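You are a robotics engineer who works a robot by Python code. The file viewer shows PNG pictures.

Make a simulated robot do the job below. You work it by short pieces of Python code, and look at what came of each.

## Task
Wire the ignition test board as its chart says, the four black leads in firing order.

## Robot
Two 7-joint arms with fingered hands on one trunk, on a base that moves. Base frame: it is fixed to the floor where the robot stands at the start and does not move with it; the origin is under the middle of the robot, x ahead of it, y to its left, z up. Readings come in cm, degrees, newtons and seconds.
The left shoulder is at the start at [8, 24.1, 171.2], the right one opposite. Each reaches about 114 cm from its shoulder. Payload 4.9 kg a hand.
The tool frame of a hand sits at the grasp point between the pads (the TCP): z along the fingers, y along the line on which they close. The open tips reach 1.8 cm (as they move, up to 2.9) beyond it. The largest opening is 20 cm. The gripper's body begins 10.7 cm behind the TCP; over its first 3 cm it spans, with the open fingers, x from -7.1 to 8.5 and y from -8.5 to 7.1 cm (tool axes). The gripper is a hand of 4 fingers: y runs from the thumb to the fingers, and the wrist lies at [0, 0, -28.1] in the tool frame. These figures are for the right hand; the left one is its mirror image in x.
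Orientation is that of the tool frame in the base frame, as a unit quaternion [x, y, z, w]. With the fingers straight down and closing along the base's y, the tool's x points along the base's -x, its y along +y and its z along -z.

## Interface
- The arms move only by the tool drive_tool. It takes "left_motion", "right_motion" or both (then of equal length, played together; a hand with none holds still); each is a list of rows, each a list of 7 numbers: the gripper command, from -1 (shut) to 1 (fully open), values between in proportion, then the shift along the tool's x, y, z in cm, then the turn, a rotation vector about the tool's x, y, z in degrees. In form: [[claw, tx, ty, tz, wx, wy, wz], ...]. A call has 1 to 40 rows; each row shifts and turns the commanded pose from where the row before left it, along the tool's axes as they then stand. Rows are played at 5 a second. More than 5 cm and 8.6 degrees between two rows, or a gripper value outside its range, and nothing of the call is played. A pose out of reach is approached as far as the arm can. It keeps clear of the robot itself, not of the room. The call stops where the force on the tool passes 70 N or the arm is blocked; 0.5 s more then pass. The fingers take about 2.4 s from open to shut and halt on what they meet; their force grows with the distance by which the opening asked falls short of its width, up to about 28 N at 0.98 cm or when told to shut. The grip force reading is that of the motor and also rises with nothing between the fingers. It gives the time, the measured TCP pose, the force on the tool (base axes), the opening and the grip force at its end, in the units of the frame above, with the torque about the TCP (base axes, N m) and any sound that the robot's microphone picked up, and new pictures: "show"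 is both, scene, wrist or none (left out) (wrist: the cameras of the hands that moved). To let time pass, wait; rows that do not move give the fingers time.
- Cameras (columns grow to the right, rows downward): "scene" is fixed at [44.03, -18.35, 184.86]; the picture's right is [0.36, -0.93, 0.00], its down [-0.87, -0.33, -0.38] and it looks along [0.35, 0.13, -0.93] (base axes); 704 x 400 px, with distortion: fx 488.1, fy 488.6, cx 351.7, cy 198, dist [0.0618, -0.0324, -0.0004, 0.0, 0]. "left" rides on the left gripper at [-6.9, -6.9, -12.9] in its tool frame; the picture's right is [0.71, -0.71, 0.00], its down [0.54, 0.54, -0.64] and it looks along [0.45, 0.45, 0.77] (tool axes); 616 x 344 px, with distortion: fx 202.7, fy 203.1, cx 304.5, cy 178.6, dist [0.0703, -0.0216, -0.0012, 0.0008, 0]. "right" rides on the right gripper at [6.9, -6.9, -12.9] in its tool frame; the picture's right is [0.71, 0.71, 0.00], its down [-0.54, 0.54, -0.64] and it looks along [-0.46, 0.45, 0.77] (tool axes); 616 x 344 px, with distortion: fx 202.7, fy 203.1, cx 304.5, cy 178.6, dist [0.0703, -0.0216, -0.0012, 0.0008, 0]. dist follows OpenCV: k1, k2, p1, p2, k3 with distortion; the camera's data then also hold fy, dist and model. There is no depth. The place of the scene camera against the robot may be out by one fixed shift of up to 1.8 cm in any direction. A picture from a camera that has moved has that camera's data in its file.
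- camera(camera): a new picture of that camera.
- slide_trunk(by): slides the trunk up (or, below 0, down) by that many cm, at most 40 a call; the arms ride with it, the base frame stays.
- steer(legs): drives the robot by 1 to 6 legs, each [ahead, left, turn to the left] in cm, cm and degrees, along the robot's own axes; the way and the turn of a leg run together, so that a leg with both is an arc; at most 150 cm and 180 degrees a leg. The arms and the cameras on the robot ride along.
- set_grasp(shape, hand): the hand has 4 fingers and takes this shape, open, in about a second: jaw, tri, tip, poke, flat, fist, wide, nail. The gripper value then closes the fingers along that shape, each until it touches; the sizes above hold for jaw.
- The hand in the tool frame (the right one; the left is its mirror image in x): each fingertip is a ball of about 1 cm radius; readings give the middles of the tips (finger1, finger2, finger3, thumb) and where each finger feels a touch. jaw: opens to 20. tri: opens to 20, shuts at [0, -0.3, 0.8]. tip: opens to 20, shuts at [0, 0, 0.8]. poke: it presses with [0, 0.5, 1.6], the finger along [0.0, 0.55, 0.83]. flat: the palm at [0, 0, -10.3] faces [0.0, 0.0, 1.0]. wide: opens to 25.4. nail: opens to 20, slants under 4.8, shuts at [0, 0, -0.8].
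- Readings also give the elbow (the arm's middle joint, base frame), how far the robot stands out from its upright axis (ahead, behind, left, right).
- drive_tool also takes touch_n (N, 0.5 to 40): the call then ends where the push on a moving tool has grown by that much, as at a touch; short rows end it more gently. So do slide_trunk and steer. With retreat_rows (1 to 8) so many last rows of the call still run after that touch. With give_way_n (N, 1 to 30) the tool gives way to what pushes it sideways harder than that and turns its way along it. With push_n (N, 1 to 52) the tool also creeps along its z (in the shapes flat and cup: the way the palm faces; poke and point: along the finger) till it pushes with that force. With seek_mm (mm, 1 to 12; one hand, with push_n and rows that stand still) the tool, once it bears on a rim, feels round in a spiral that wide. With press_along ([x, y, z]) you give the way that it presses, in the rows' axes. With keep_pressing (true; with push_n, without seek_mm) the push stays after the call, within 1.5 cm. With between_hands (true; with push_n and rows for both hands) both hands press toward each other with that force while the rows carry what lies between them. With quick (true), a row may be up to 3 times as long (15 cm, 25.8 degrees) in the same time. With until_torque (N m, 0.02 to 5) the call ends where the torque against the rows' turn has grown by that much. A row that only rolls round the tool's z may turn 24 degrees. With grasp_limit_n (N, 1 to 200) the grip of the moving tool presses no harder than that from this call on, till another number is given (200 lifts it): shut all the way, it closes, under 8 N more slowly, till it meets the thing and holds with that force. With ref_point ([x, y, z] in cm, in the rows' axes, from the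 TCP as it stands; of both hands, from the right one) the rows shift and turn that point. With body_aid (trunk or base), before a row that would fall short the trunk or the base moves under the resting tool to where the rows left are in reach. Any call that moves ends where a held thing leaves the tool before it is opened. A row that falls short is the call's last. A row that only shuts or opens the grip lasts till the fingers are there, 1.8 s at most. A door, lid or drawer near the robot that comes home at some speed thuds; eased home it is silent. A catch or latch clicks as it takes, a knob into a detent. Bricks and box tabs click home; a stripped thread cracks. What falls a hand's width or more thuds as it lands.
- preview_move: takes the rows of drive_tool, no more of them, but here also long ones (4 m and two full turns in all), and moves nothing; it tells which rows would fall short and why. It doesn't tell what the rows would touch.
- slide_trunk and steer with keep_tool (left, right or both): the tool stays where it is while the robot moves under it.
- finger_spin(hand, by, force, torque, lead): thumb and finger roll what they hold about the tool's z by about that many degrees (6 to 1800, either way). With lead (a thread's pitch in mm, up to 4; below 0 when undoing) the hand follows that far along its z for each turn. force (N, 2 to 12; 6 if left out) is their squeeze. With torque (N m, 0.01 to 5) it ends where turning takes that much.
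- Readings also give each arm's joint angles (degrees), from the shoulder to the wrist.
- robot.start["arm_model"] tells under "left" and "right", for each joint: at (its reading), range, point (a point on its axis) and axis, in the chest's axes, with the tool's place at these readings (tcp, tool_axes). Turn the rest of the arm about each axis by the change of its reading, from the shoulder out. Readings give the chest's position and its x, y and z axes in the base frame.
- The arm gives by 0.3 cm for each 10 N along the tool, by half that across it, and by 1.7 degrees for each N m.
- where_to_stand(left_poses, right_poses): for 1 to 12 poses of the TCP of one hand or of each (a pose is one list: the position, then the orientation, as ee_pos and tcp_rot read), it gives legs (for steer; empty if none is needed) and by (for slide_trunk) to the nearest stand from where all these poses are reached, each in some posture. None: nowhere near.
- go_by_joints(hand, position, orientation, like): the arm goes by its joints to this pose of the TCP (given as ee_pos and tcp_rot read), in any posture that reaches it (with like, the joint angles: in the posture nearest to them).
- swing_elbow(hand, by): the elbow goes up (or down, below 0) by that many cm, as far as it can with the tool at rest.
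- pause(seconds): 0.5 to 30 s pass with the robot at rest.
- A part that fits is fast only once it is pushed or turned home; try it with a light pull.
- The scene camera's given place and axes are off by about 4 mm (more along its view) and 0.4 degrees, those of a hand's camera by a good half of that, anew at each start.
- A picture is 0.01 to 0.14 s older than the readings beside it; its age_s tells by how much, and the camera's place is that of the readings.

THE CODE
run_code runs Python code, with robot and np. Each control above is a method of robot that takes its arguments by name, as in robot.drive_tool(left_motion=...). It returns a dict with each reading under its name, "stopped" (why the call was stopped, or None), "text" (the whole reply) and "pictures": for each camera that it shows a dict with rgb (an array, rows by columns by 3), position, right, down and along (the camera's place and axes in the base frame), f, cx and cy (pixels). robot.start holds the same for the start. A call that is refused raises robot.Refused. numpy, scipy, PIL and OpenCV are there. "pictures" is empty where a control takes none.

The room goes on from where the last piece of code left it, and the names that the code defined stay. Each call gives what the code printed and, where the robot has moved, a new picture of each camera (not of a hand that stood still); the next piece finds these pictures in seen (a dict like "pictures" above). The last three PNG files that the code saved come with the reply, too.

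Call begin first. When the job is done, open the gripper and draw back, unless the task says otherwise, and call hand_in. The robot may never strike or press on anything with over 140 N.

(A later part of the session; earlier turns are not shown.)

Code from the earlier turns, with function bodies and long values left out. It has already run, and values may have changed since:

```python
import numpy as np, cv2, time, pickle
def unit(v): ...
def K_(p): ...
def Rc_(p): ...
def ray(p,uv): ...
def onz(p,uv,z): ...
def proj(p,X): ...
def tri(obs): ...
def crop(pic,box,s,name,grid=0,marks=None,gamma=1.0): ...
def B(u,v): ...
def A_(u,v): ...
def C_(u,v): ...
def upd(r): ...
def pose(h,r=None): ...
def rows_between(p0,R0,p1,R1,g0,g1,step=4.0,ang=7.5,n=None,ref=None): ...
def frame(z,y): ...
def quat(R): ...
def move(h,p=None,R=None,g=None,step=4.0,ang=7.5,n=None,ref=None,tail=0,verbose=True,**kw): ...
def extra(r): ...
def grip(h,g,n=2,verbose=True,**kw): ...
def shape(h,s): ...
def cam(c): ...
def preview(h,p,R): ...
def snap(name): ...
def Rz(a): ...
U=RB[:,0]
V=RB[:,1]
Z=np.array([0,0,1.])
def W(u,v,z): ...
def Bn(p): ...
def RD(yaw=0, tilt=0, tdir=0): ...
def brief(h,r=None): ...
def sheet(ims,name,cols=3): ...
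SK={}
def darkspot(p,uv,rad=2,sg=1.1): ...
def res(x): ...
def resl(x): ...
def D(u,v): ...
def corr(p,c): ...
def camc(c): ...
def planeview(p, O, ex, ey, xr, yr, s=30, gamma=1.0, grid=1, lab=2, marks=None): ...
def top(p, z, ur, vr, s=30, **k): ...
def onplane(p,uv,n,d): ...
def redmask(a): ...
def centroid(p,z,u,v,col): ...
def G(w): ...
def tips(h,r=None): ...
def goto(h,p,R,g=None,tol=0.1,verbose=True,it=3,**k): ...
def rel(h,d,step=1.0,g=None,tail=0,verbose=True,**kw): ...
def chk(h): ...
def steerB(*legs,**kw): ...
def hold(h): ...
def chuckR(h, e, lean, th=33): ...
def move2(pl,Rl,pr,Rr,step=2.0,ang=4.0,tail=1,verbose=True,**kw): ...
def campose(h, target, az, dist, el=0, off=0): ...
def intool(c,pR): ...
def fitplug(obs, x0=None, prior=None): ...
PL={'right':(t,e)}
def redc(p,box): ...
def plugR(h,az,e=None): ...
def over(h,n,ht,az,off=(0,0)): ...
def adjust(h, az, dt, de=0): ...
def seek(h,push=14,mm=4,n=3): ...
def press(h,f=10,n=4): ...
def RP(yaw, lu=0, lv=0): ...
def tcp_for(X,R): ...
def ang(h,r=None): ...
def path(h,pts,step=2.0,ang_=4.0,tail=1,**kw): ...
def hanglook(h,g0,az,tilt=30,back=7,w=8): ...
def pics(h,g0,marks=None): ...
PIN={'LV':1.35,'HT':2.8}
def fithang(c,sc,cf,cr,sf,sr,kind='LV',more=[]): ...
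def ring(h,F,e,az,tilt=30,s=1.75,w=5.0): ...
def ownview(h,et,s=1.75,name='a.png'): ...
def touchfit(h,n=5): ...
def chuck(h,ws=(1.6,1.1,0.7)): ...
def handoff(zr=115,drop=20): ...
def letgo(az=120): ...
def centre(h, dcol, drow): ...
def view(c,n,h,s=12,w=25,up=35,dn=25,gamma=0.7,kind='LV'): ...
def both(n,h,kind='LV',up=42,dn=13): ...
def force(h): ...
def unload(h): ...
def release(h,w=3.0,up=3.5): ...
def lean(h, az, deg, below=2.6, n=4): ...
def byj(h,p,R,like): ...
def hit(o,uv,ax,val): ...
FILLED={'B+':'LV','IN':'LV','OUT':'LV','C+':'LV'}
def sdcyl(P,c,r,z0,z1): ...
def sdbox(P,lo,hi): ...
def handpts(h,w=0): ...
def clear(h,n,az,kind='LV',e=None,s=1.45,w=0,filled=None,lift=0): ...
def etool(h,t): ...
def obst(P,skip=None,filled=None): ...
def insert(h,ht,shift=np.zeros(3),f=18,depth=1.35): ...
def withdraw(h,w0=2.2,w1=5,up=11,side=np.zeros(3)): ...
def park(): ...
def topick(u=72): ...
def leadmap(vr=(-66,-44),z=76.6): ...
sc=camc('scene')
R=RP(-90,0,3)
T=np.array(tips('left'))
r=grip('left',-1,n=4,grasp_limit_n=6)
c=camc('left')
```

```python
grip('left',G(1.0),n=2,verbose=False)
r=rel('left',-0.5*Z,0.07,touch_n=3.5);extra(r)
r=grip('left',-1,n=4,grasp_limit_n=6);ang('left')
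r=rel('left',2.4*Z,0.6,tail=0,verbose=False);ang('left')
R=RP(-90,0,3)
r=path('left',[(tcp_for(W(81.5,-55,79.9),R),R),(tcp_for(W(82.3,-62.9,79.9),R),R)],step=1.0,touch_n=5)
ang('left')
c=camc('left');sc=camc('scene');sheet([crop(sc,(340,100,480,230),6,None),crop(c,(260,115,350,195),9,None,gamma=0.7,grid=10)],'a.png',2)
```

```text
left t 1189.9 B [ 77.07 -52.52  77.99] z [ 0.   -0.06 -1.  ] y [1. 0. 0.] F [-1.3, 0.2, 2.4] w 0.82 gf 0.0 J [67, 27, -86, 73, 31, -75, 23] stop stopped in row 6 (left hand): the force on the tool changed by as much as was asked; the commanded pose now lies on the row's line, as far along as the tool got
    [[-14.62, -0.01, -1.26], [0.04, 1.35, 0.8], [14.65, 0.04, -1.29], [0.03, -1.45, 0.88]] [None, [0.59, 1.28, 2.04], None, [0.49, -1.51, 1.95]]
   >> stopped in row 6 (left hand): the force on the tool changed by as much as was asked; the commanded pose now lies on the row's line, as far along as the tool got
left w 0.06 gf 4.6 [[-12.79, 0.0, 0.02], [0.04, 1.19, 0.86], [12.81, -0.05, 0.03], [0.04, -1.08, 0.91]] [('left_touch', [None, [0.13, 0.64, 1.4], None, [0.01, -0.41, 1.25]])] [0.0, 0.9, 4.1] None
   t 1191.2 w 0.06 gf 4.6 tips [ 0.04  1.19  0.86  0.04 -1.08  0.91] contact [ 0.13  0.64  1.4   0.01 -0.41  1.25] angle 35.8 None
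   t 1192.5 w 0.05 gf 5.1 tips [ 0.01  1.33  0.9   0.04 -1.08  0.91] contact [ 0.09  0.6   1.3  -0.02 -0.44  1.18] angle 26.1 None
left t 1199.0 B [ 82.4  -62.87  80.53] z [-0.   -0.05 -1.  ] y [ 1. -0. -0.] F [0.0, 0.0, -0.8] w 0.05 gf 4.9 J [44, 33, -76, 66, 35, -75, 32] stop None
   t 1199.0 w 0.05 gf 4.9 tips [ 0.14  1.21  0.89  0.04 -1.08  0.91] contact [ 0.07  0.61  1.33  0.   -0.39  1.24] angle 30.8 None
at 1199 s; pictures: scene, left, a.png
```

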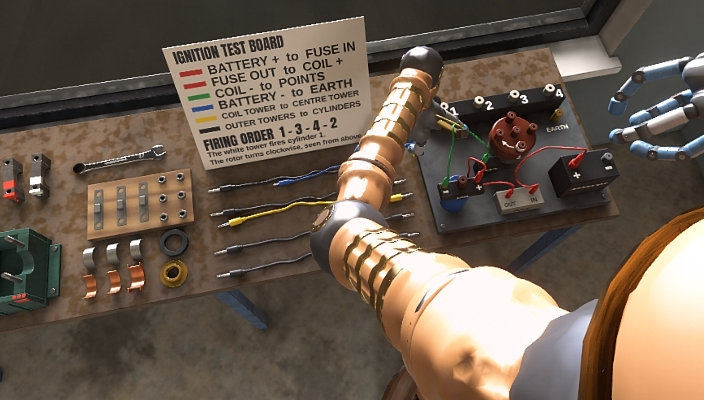

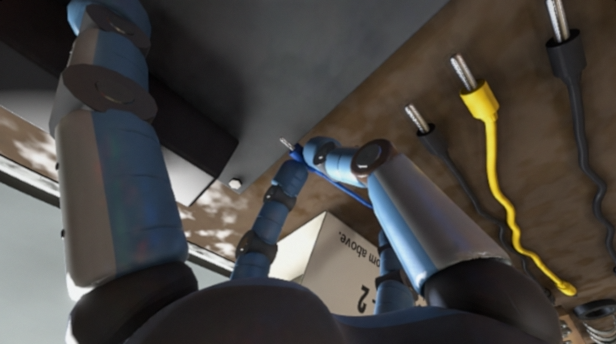

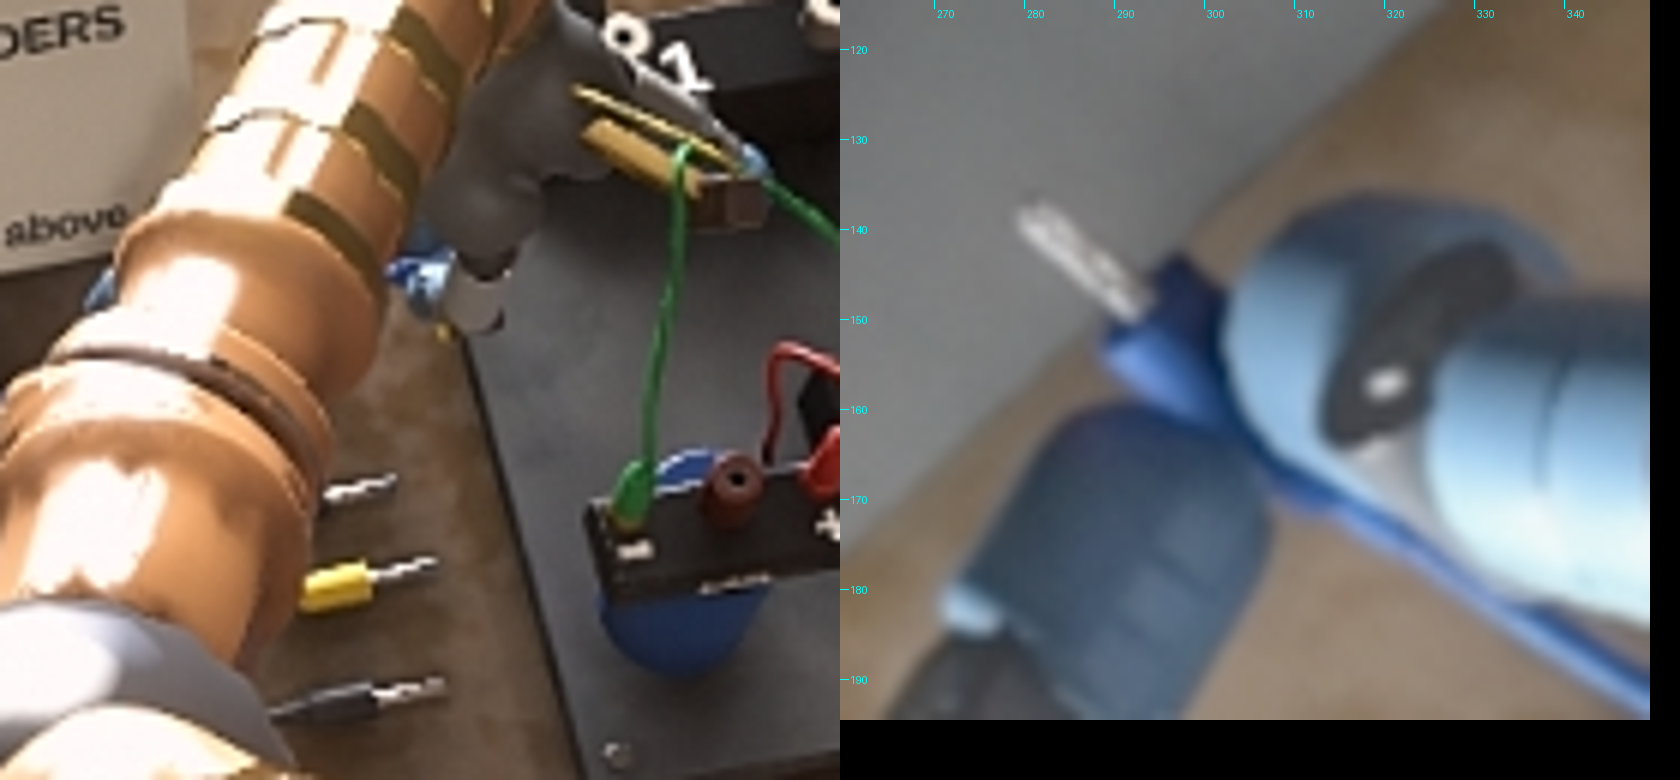

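```python
r=rel('left',W(0,-0.15,-1.0),0.35,tail=2,verbose=False);ang('left')
grip('left',G(2.3),n=3)
c=camc('left');crop(c,(260,115,350,195),9,'a.png',gamma=0.7,grid=10)
```

```text
t 1200.7 w 0.06 gf 5.4 tips [ 0.14  1.21  0.89  0.04 -1.08  0.91] contact [-0.03  0.57  1.2   0.05 -0.46  1.24] angle 26.9 None
left w 2.3 gf 0.1 [[-13.71, 0.02, -0.6], [0.01, 2.11, 0.92], [14.59, -0.04, -1.29], [0.03, -2.2, 0.77]] [] [0.4, -0.3, 0.3] None
at 1203 s; pictures: scene, left, a.png
```

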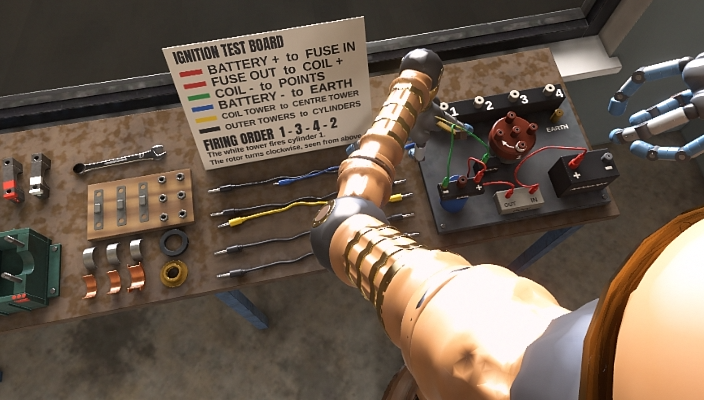

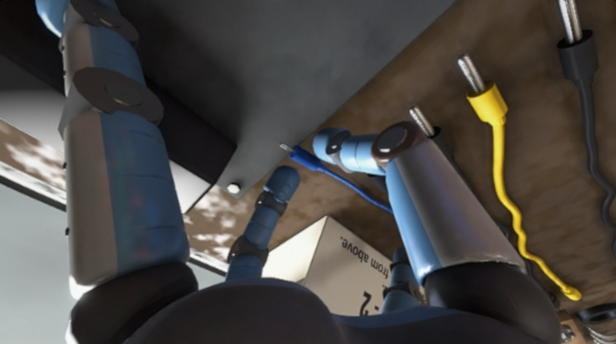

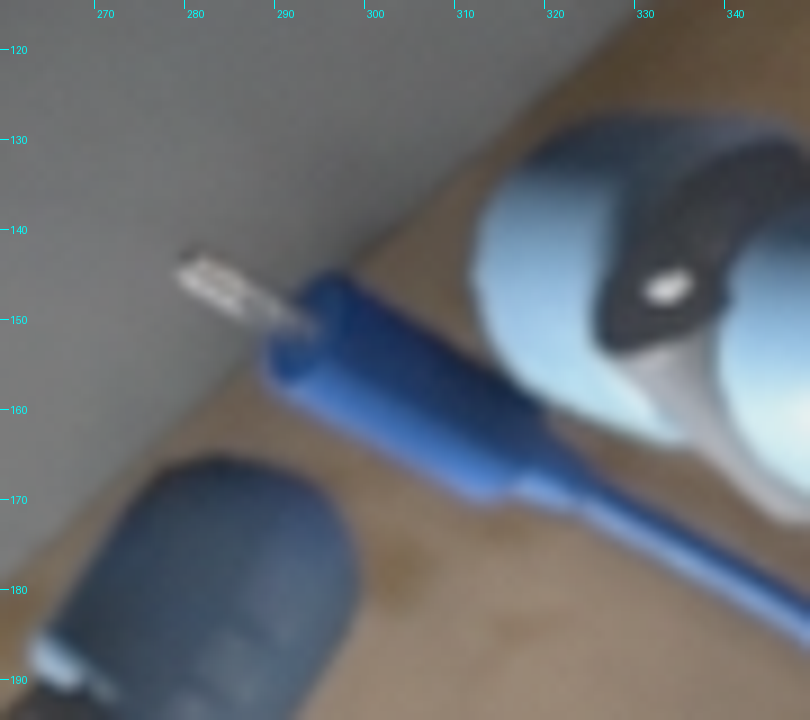

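```python
def repinch(c,f,r,zf=78.07,zr=77.45,z=78.08,f2=11):
    A=Bn(onz(c,f,zf));Bq=Bn(onz(c,r,zr));M=(A+Bq)/2;yaw=-90+np.degrees(np.arctan2(A[0]-Bq[0],Bq[1]-A[1]));print(A,Bq,np.linalg.norm(A-Bq),yaw)
    R=RP(np.clip(yaw,-95,-85),0,3)
    goto('left',tcp_for(W(M[0],M[1]+0.03,z),R),R,step=0.4,it=2)
    grip('left',-1,n=4,grasp_limit_n=6,verbose=False);ang('left')
    grip('left',-1,n=3,grasp_limit_n=f2,verbose=False);ang('left')
    c=camc('left');crop(c,(260,115,350,195),9,'a.png',gamma=0.7,grid=10)
repinch(c,(293.5,151),(317.3,165.5))
```

```text
[ 82.97 -63.95  78.07] [ 82.78 -61.15  77.45] 2.8746534317262697 -86.24372564917005
left t 1205.9 B [ 82.99 -62.59  78.86] z [ 0.   -0.05 -1.  ] y [1.   0.07 0.  ] F [0.4, -0.9, -0.7] w 2.3 gf 0.0 J [43, 33, -75, 62, 35, -72, 35] stop None
   t 1207.6 w 0.66 gf 5.5 tips [ 0.01  1.38  0.79 -0.05 -1.43  0.85] contact [-0.06  0.52  0.77 -0.02 -0.55  0.68] angle -6.2 None
   t 1208.4 w 0.56 gf 11.0 tips [ 0.01  1.38  0.79 -0.02 -1.28  0.87] contact [-0.02  0.6   0.84  0.   -0.63  0.84] angle 0.8 None
at 1208 s; pictures: scene, left, a.png
```

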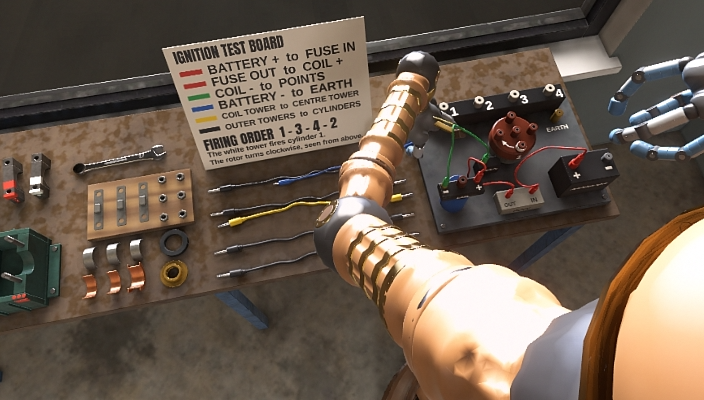

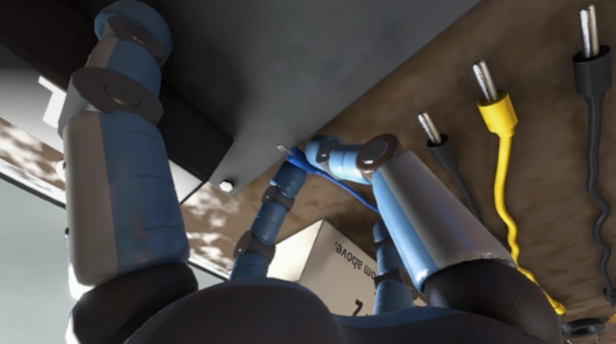

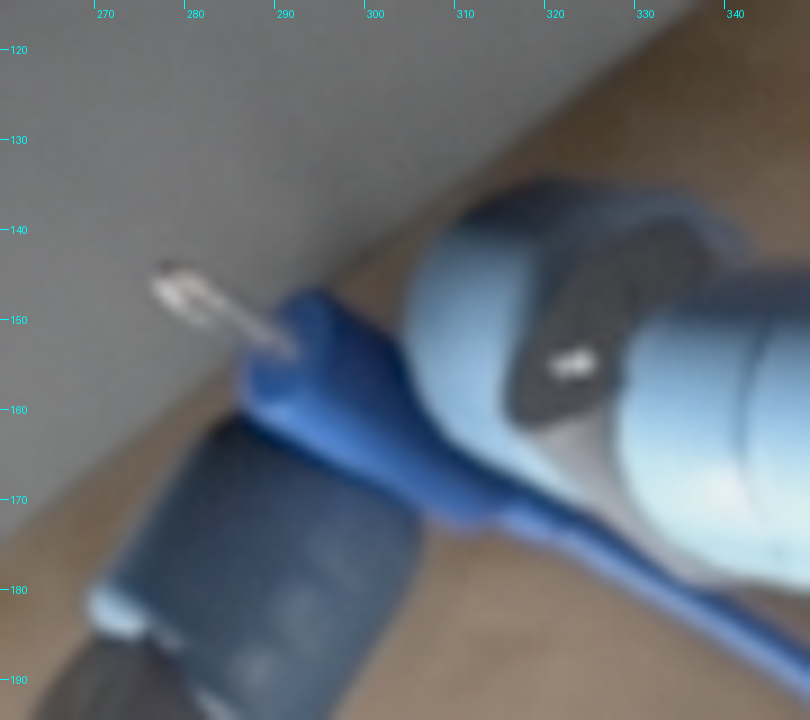

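```python
r=rel('left',W(0,0.5,2),0.5,verbose=False);ang('left')
r=path('left',[(W(81,-53,83),RP(-88,-2,4)),(W(79.5,-47,89),RP(-88,-5,8))],step=1.0,touch_n=6);ang('left');assert not r['stopped']
r=path('left',[(W(77.5,-42,103),RP(-90,-12,28)),(W(75,-41,113),RP(-90,-15,40))],step=1.5);ang('left')
r=path('left',[(W(71,-47,125),RP(-90,-15,45))],step=1.2);ang('left')
g0=W(72.1,-44.5,94);R=chuckR('right',Z,-V,30)
r=move('right',W(68,-66,108),R,g=G(8),step=3,verbose=False);ang('left')
hanglook('right',g0,-90);upd(robot.pause(seconds=7));ang('left');rc,sc=pics('right',g0)
```

```text
t 1209.7 w 0.56 gf 10.4 tips [ 0.01  1.38  0.79 -0.02 -1.28  0.87] contact [ 0.01  0.55  0.87  0.01 -0.62  0.91] angle 4.6 None
left t 1218.2 B [ 79.45 -47.13  89.08] z [ 0.08 -0.13 -0.99] y [1.   0.04 0.08] F [-1.0, -0.5, 0.1] w 0.63 gf 10.7 J [79, 29, -85, 88, 35, -84, 19] stop None
   t 1218.2 w 0.63 gf 10.7 tips [ 0.01  1.38  0.79 -0.02 -1.28  0.87] contact [-0.04  0.56  0.83  0.02 -0.54  0.77] angle -2.2 None
left t 1222.3 B [ 75.1  -40.94 113.  ] z [ 0.23 -0.64 -0.74] y [0.97 0.09 0.23] F [0.5, 0.1, 0.1] w 0.68 gf 11.3 J [100, 30, -71, 107, 72, -97, 7] stop None
   t 1222.3 w 0.68 gf 11.3 tips [ 0.01  1.38  0.79 -0.02 -1.28  0.87] contact [ 0.05  0.59  0.82 -0.02 -0.57  0.81] angle -1.1 None
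left t 1225.2 B [ 70.86 -47.03 124.89] z [ 0.23 -0.7  -0.68] y [0.97 0.09 0.24] F [-0.5, 0.2, 0.3] w 0.64 gf 10.5 J [98, 30, -67, 122, 81, -102, 23] stop None
   t 1225.2 w 0.64 gf 10.5 tips [-0.02  1.19  0.8  -0.02 -1.28  0.87] contact [ 0.    0.59  0.81  0.03 -0.68  0.85] angle -0.5 None
   t 1227.8 w 0.64 gf 11.0 tips [-0.02  1.19  0.8  -0.02 -1.28  0.87] contact [-0.03  0.61  0.74  0.01 -0.57  0.81] angle -5.3 None
right t 1231.2 B [ 72.09 -51.91  95.68] z [-0.    0.49 -0.87] y [-0.71  0.61  0.35] F [0.2, 0.3, -0.3] w 8.12 gf 0.2 J [-16, 34, -45, 66, 45, -71, -93] stop None
   t 1239.0 w 0.69 gf 11.3 tips [ 0.05  1.23  0.8  -0.02 -1.28  0.87] contact [-0.05  0.65  0.8   0.02 -0.6   0.72] angle -6.8 None
at 1239 s; pictures: scene, right, left, a.png
```

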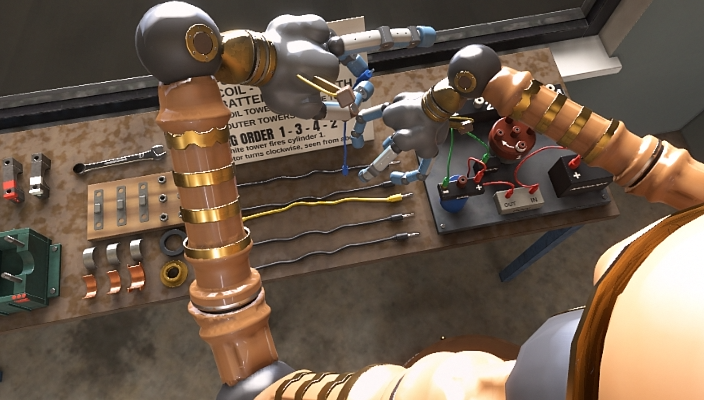

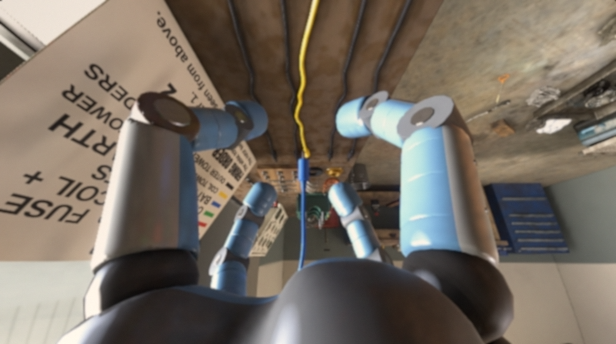

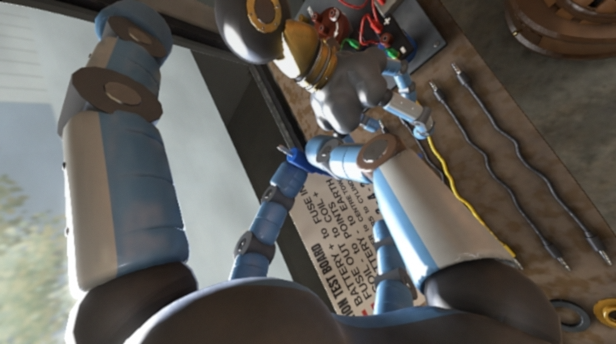

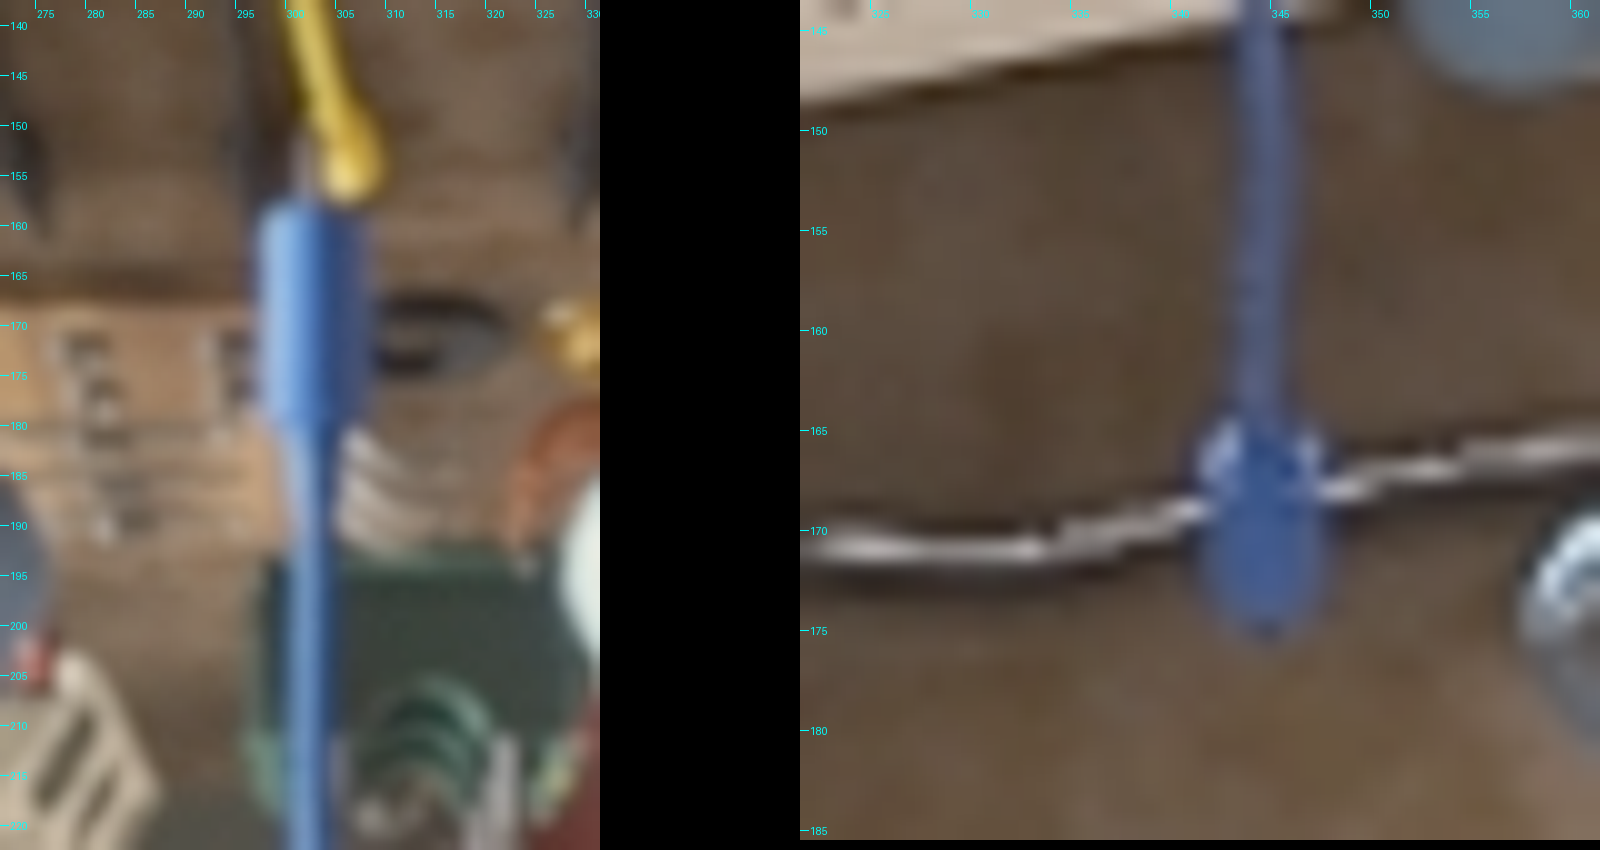

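```python
F,e=fithang(rc,sc,(302.8,159),(302.8,179.3),(344.8,172.5),(344.6,166.5))
im=ring('right',F,e,-90,s=1.6);ang('left')
```

```text
front [ 72.07 -45.14  91.74] e [ 0.   -0.04  1.  ] [-1.3  -0.35 -1.48  1.68  0.08  2.5   1.52  2.63]
rel [-0.33  0.33 -0.89] 27.7
right t 1241.4 B [ 72.   -45.6   94.01] z [-0.    0.5  -0.87] y [-0.71  0.61  0.36] F [-0.1, 0.7, 0.1] w 5.0 gf 0.1 J [-25, 38, -43, 55, 47, -64, -93] stop None
want front/rear rows [143.75 172.23] px/cm 10.7
   t 1243.0 w 0.69 gf 10.7 tips [ 0.05  1.23  0.8  -0.02 -1.28  0.87] contact [ 0.04  0.57  0.8  -0.06 -0.59  0.83] angle -1.7 None
at 1243 s; pictures: scene, right, a.png
```

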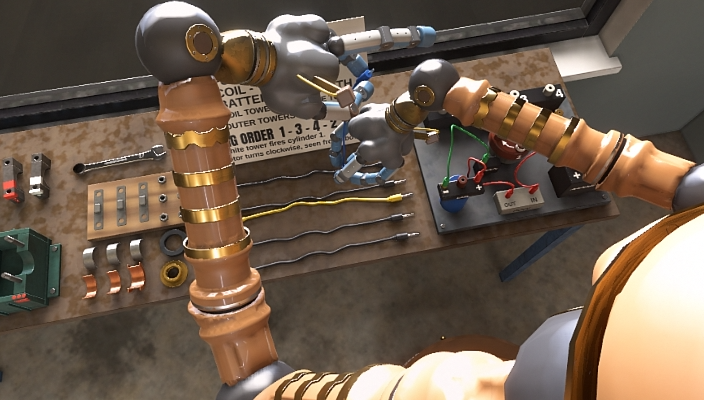

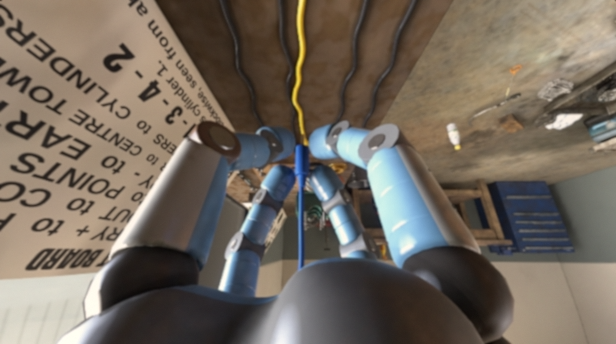

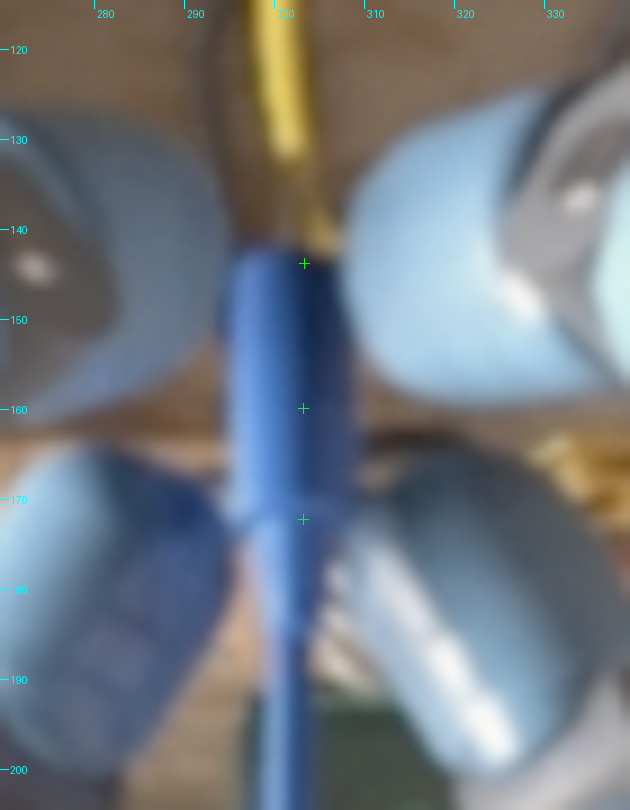

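```python
centre('right',0,-2.6)
upd(robot.pause(seconds=1));R=pose('right')[1];im0=ownview('right',R.T@e,1.6,name=None)
c_,e_=chuck('right');ang('left')
im1=ownview('right',e_,1.6,name=None);sheet([im0,im1],'a.png',2)
```

```text
want front/rear rows [144.27 172.53] px/cm 10.6
right touching [ True  True  True  True] gf 28.2 tips [ 1.31  0.    0.52 -0.03  1.16  0.37 -1.21 -0.05  0.47 -0.04 -1.32  0.49] 
   centre [ 0.09 -0.03  0.46] e [-0.19  0.12 -0.97] tilt 13.1
   t 1251.9 w 0.69 gf 11.4 tips [ 0.03  1.32  0.75 -0.02 -1.28  0.87] contact [-0.04  0.56  0.82 -0.01 -0.6   0.81] angle 0.4 None
want front/rear rows [147.24 170.59] px/cm 8.9
at 1252 s; pictures: scene, right, a.png
```

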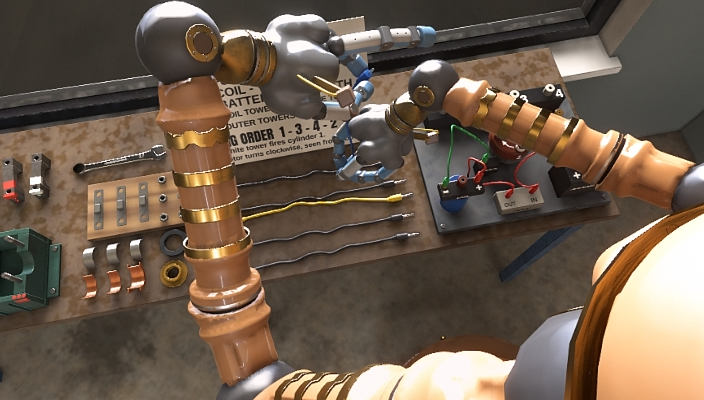

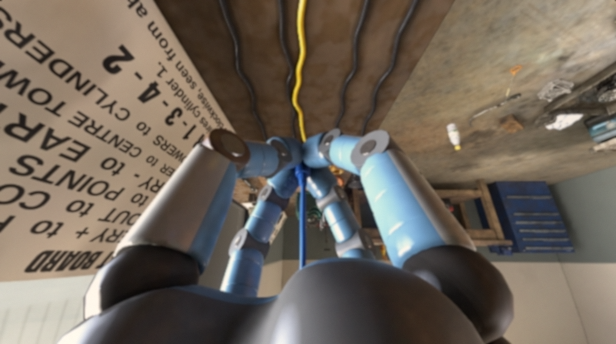

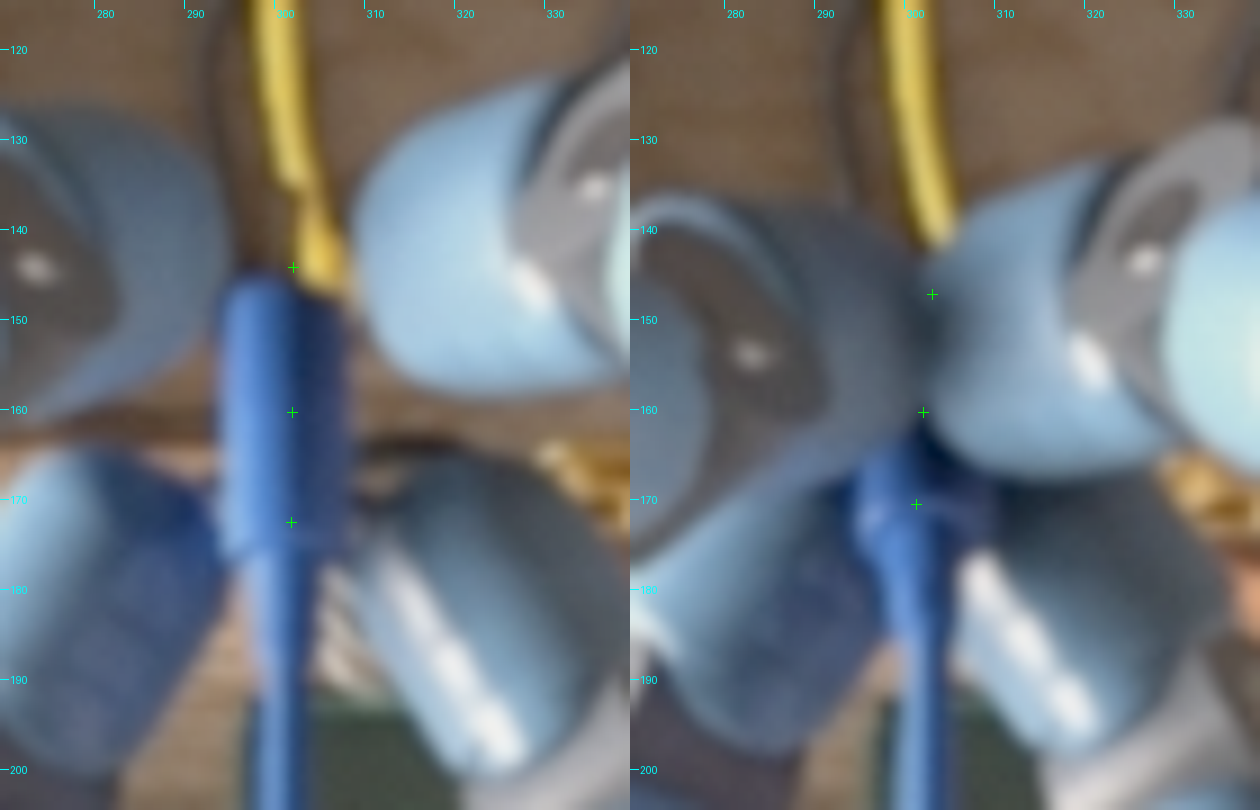

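```python
PL['right']=(c_-(PIN['LV']+1.5)*e_,e_)
def handoff2(zr=119,drop=20,zl=118):
    r=move2(W(70,-38,zl),RP(-125,-10,38),W(71,-48,100),None,verbose=False);ang('left');extra(r);assert not r['stopped']
    r=move2(W(69,-31,zr-11),RP(-180,-10,25),W(70,-49,zr-4),RD(45,15,-90),verbose=False);extra(r);assert not r['stopped']
    r=move2(W(68,-36,zr-drop),RP(-225,-10,25),W(70,-49,zr),RD(45,8,-90));ang('left');chk('right');extra(r)
handoff2()
letgo()
g0=W(69.9,-44.5,94.5)
hanglook('left',g0,120);upd(robot.pause(seconds=12));chk('right');rc,sc=pics('left',g0)
```

```text
t 1254.1 w 0.65 gf 11.0 tips [-0.13  1.27  0.74 -0.02 -1.28  0.87] contact [-0.13  0.58  0.78  0.03 -0.61  0.78] angle -2.1 None
left t 1260.6 B [ 68.11 -36.11  99.03] z [ 0.17 -0.42 -0.89] y [-0.72 -0.67  0.17] F [0.0, 1.1, -0.8] w 0.65 gf 10.8 J [107, 7, -64, 106, 35, -109, -152] stop None
right t 1260.6 B [ 69.96 -49.11 118.94] z [-0.    0.14 -0.99] y [-0.71  0.7   0.1 ] F [0.7, 0.3, -0.8] w 1.89 gf 28.4 J [-25, 53, -47, 77, 43, -105, -69] stop None
   t 1260.6 w 0.65 gf 10.8 tips [ 0.02  1.31  0.84 -0.02 -1.28  0.87] contact [ 0.01  0.68  0.82 -0.05 -0.59  0.81] angle -3.5 None
    right [[1.31, 0.0, 0.52], [-0.02, 1.2, 0.36], [-1.21, -0.15, 0.42], [-0.04, -1.32, 0.49]] [[0.64, 0.03, 0.58], [0.02, 0.56, 0.32], [-0.57, 0.0, 0.3], [-0.05, -0.69, 0.57]]
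left t 1273.8 B [ 65.1  -26.01  99.96] z [ 0.24 -0.41 -0.88] y [-0.3  -0.89  0.33] F [-0.5, 0.1, 1.2] w 8.11 gf 0.1 J [91, 8, -35, 103, 35, -113, -136] stop None
    right [[1.31, 0.0, 0.52], [-0.02, 1.2, 0.36], [-1.21, -0.15, 0.42], [-0.04, -1.32, 0.49]] [[0.63, -0.02, 0.57], [0.12, 0.6, 0.32], [-0.45, 0.01, 0.32], [-0.02, -0.55, 0.58]]
left t 1275.8 B [ 66.18 -38.    96.19] z [ 0.24 -0.43 -0.87] y [-0.3  -0.89  0.35] F [-0.2, 0.0, -0.6] w 8.11 gf 0.0 J [87, -3, -36, 108, 28, -108, -134] stop None
    right [[1.31, 0.0, 0.52], [-0.02, 1.2, 0.36], [-1.21, -0.15, 0.42], [-0.04, -1.32, 0.49]] [[0.76, -0.13, 0.56], [0.06, 0.62, 0.29], [-0.53, -0.11, 0.31], [0.02, -0.69, 0.63]]
at 1288 s; pictures: scene, right, left, a.png
```

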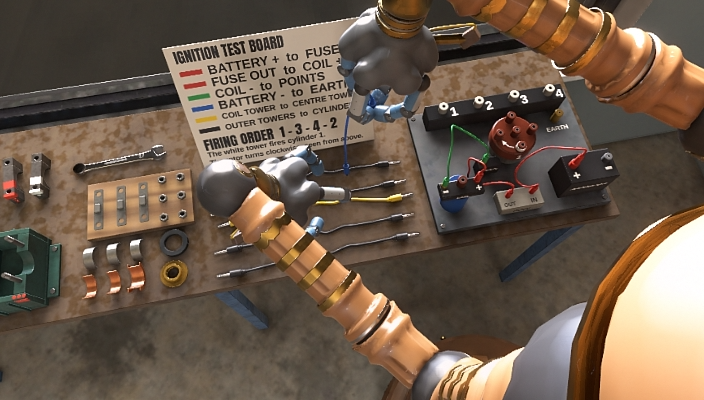

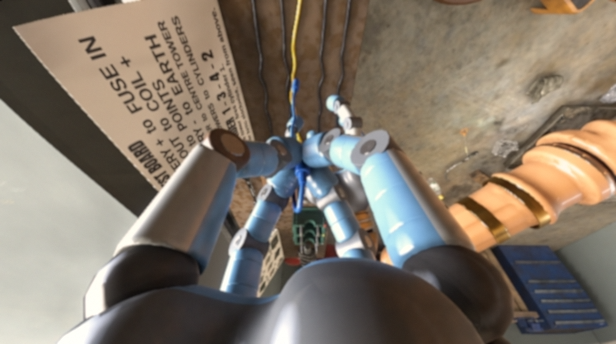

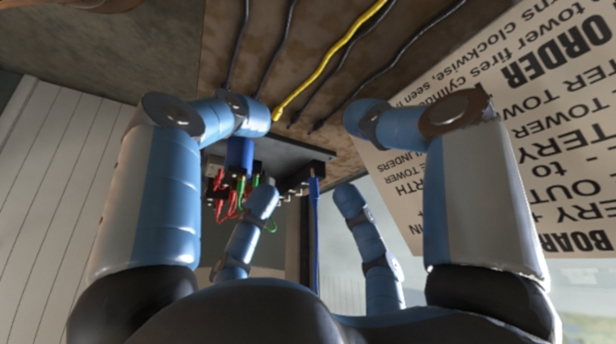

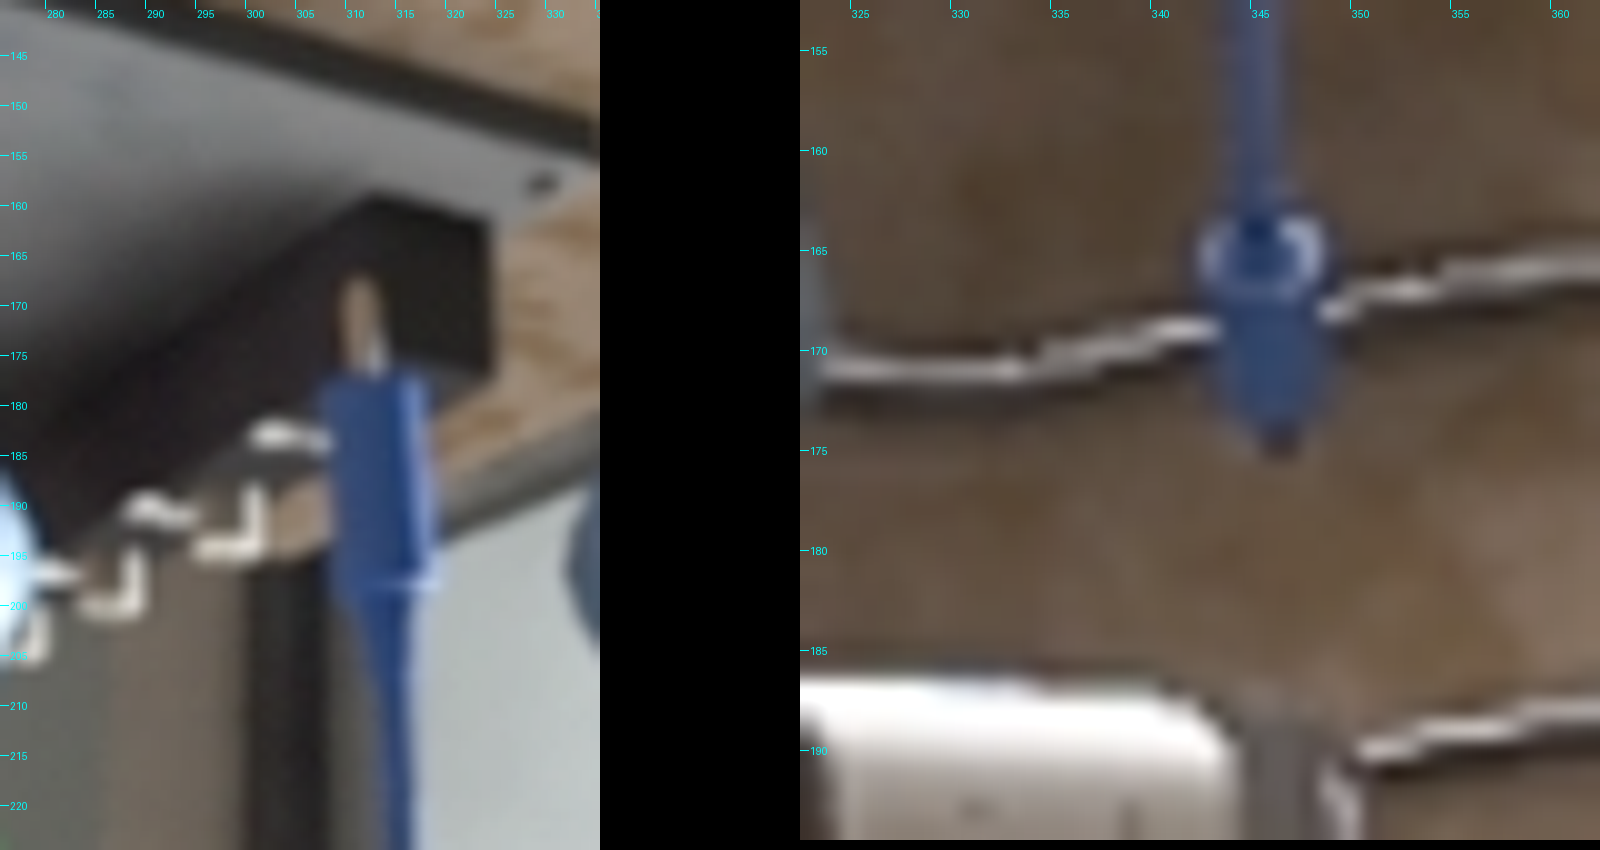

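```python
F,e=fithang(rc,sc,(312.6,177.7),(314,198.6),(346.1,171.5),(345.5,165.3))
im=ring('left',F+0.5*(Rz(125)@U),e,125,tilt=28,s=1.65);chk('right')
```

```text
front [ 71.45 -45.4   93.58] e [0.03 0.04 1.  ] [ 0.97 -0.01  0.75  0.67  1.1   1.29  0.61  1.2 ]
rel [ 0.35  0.29 -0.89] 27.2
left t 1291.1 B [ 71.   -44.65  95.89] z [ 0.27 -0.39 -0.88] y [-0.22 -0.92  0.33] F [-0.4, 0.2, 0.0] w 5.0 gf 0.0 J [80, -4, -41, 109, 25, -100, -120] stop None
want front/rear rows [146.61 175.79] px/cm 11.0
    right [[1.31, 0.0, 0.52], [-0.02, 1.2, 0.36], [-1.21, -0.15, 0.42], [-0.04, -1.32, 0.49]] [[0.7, -0.02, 0.64], [0.07, 0.57, 0.32], [-0.51, -0.05, 0.29], [0.05, -0.65, 0.56]]
at 1293 s; pictures: scene, left, a.png
```

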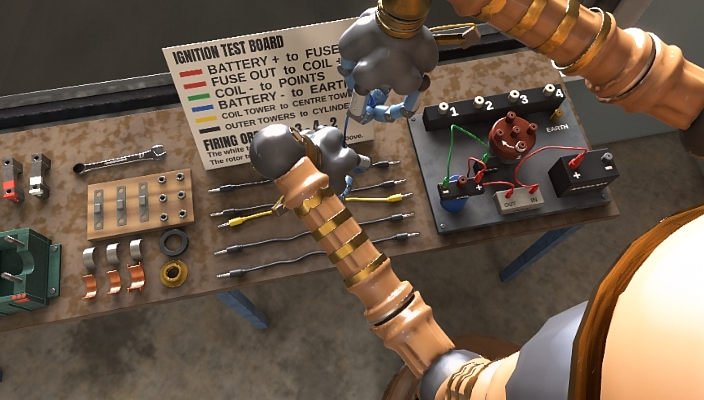

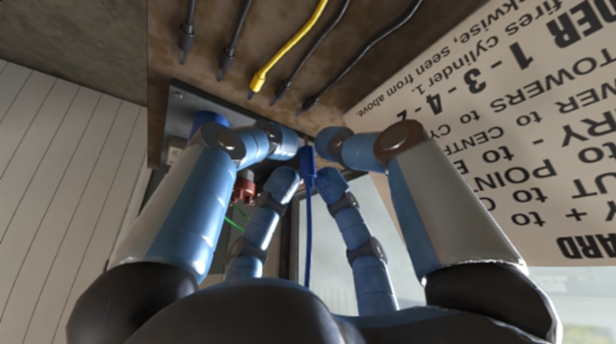

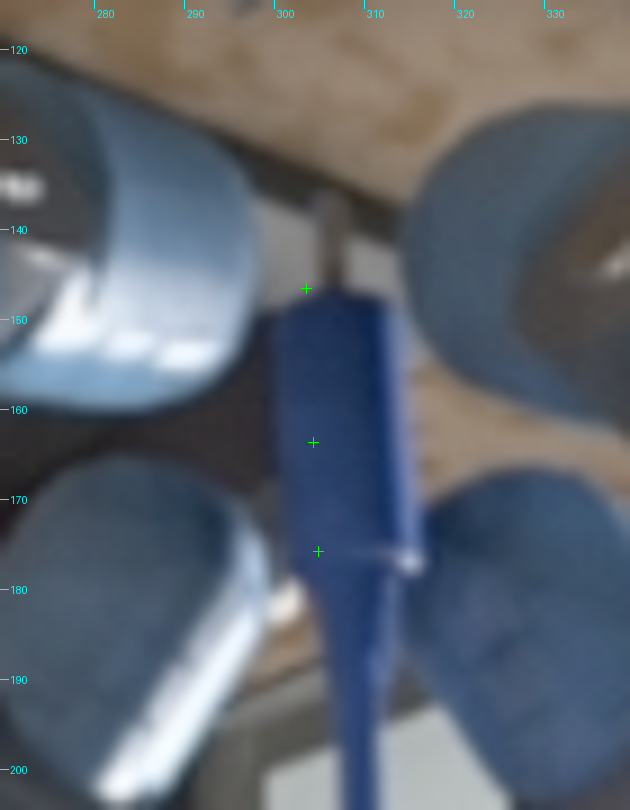

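```python
centre('left',2.2,2.0)
c_,e_=chuck('left');chk('right')
PL['left']=(c_-(PIN['LV']+1.5)*e_,e_)
ownview('left',e_,1.5)
for az in range(-180,180,15):
    print(az,'R E',clear('right','E',az,e=etool('right',12)),' L E',clear('left','E',az,e=etool('left',12)))
```

```text
left touching [ True  True  True  True] gf 18.6 tips [-1.32 -0.02  0.61 -0.15  1.32  0.55  1.25 -0.01  0.55 -0.03 -1.33  0.58] 
   centre [0.04 0.1  0.63] e [ 0.13  0.12 -0.98] tilt 10.2
    right [[1.31, 0.0, 0.52], [-0.02, 1.2, 0.36], [-1.21, -0.15, 0.42], [-0.04, -1.32, 0.49]] [[0.67, 0.01, 0.63], [0.09, 0.69, 0.38], [-0.42, -0.14, 0.31], [-0.04, -0.75, 0.55]]
want front/rear rows [149.07 172.64] px/cm 9.0
-180 R E (0.93, 'c4', 'f1.0')  L E (0.93, 'c4', 'f0.0')
-165 R E (0.69, 'cyl', 'f2.0')  L E (0.69, 'cyl', 'f1.0')
-150 R E (0.52, 'cyl', 'f2.0')  L E (0.52, 'cyl', 'f1.0')
-135 R E (0.45, 'cyl', 'f2.0')  L E (0.45, 'cyl', 'f1.0')
-120 R E (0.31, 'c4', 'f2.1')  L E (0.31, 'c4', 'f1.1')
-105 R E (0.13, 'c4', 'f2.1')  L E (0.13, 'c4', 'f1.1')
-90 R E (0.37, 'cyl', 'f3.0')  L E (0.37, 'cyl', 'f2.0')
-75 R E (0.05, 'cyl', 'f3.0')  L E (0.05, 'cyl', 'f2.0')
-60 R E (-0.12, 'cyl', 'f3.0')  L E (-0.12, 'cyl', 'f2.0')
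-45 R E (-0.19, 'cyl', 'f3.0')  L E (-0.19, 'cyl', 'f2.0')
-30 R E (-0.86, 'c4', 'f3.1')  L E (-0.86, 'c4', 'f2.1')
-15 R E (-0.97, 'c4', 'f3.1')  L E (-0.97, 'c4', 'f2.1')
0 R E (-0.44, 'c4', 'f3.1')  L E (-0.44, 'c4', 'f2.1')
15 R E (-0.03, 'cyl', 'f0.0')  L E (-0.03, 'cyl', 'f3.0')
30 R E (-0.16, 'cyl', 'f0.0')  L E (-0.16, 'cyl', 'f3.0')
45 R E (-0.54, 'c4', 'f0.1')  L E (-0.54, 'c4', 'f3.1')
60 R E (-0.97, 'c4', 'f0.1')  L E (-0.97, 'c4', 'f3.1')
75 R E (-0.79, 'c4', 'f0.1')  L E (-0.79, 'c4', 'f3.1')
90 R E (0.31, 'c4', 'f0.1')  L E (0.31, 'c4', 'f3.1')
105 R E (0.59, 'cyl', 'f1.0')  L E (0.59, 'cyl', 'f0.0')
120 R E (0.47, 'cyl', 'f1.0')  L E (0.47, 'cyl', 'f0.0')
135 R E (0.34, 'c4', 'f1.1')  L E (0.34, 'c4', 'f0.1')
150 R E (0.13, 'c4', 'f1.1')  L E (0.13, 'c4', 'f0.1')
165 R E (0.35, 'c4', 'f1.1')  L E (0.35, 'c4', 'f0.1')
at 1303 s; pictures: scene, left, a.png
```

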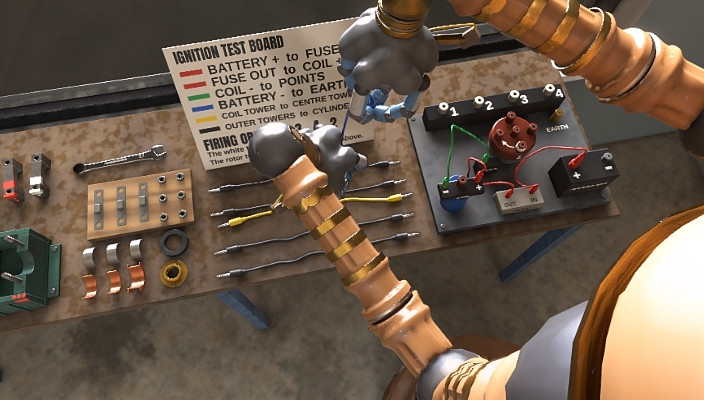

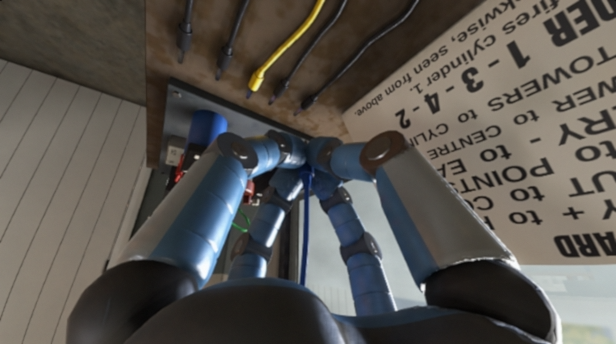

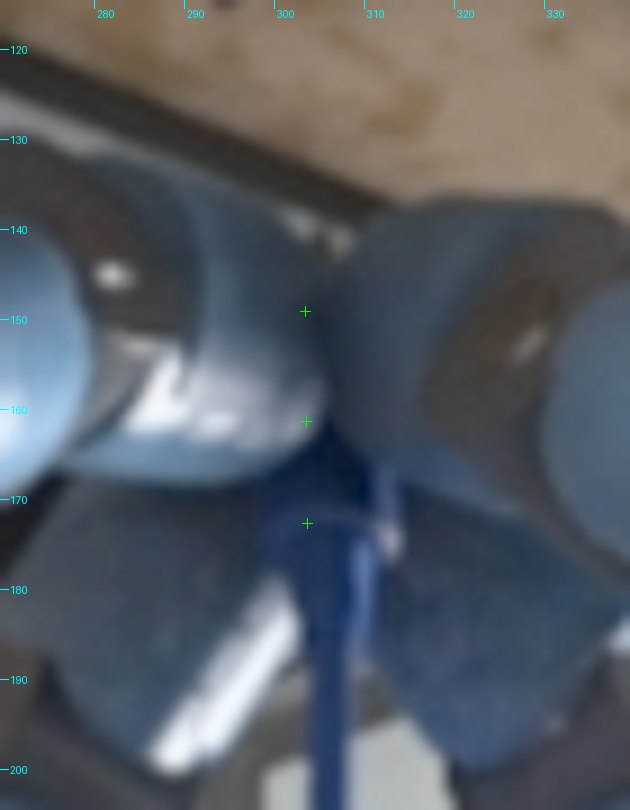

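```python
RL=plugR('left',120)
r=move2(W(72,-48,107),RL,W(68,-64,112),chuckR('right',Z,Rz(-100)@U,22),verbose=False);extra(r)
r=move2(W(74,-80,107),RL,W(70,-97,110),chuckR('right',Z,Rz(-112)@U,32));extra(r);chk('left');chk('right')
p,R=over('left','E',-1.5,120);preview('left',p,R)
pv,Rv=campose('right',SK['E'],-112,28,18,22);print(Bn(pv));preview('right',pv,Rv)
```

```text
left t 1310.0 B [ 73.93 -79.94 106.97] z [ 0.1  -0.15 -0.98] y [-0.27 -0.96  0.12] F [0.8, -0.4, -0.3] w 1.34 gf 18.4 J [36, 27, -65, 108, 28, -106, -52] stop None
right t 1310.0 B [ 69.83 -97.12 109.87] z [ 0.2   0.49 -0.85] y [-0.42  0.83  0.37] F [0.1, 0.1, -0.9] w 1.91 gf 28.0 J [32, 15, -37, 109, 42, -106, -102] stop None
    left [[-1.32, -0.02, 0.61], [0.01, 1.27, 0.61], [1.25, -0.01, 0.55], [0.05, -1.22, 0.61]] [[-0.57, 0.08, 0.75], [0.02, 0.75, 0.55], [0.68, 0.2, 0.48], [-0.03, -0.65, 0.65]]
    right [[1.31, 0.0, 0.52], [-0.02, 1.2, 0.36], [-1.21, -0.15, 0.42], [-0.04, -1.32, 0.49]] [[0.73, 0.05, 0.5], [0.07, 0.58, 0.25], [-0.49, -0.09, 0.39], [-0.08, -0.7, 0.6]]
every row is in reach
left fingertips at the last pose, as now bent (base frame): [[121.7, -41.5, 82.9], [123.3, -42.4, 83.2], [124.2, -40.8, 83.2], [122.6, -40.0, 82.9]]
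[  79.33 -109.28   90.7 ]
every row is in reach
right fingertips at the last pose, as now bent (base frame): [[123.9, -51.6, 89.7], [123.8, -50.7, 91.1], [125.6, -50.4, 91.1], [125.7, -51.2, 89.7]]
at 1310 s; pictures: scene, right, left
```

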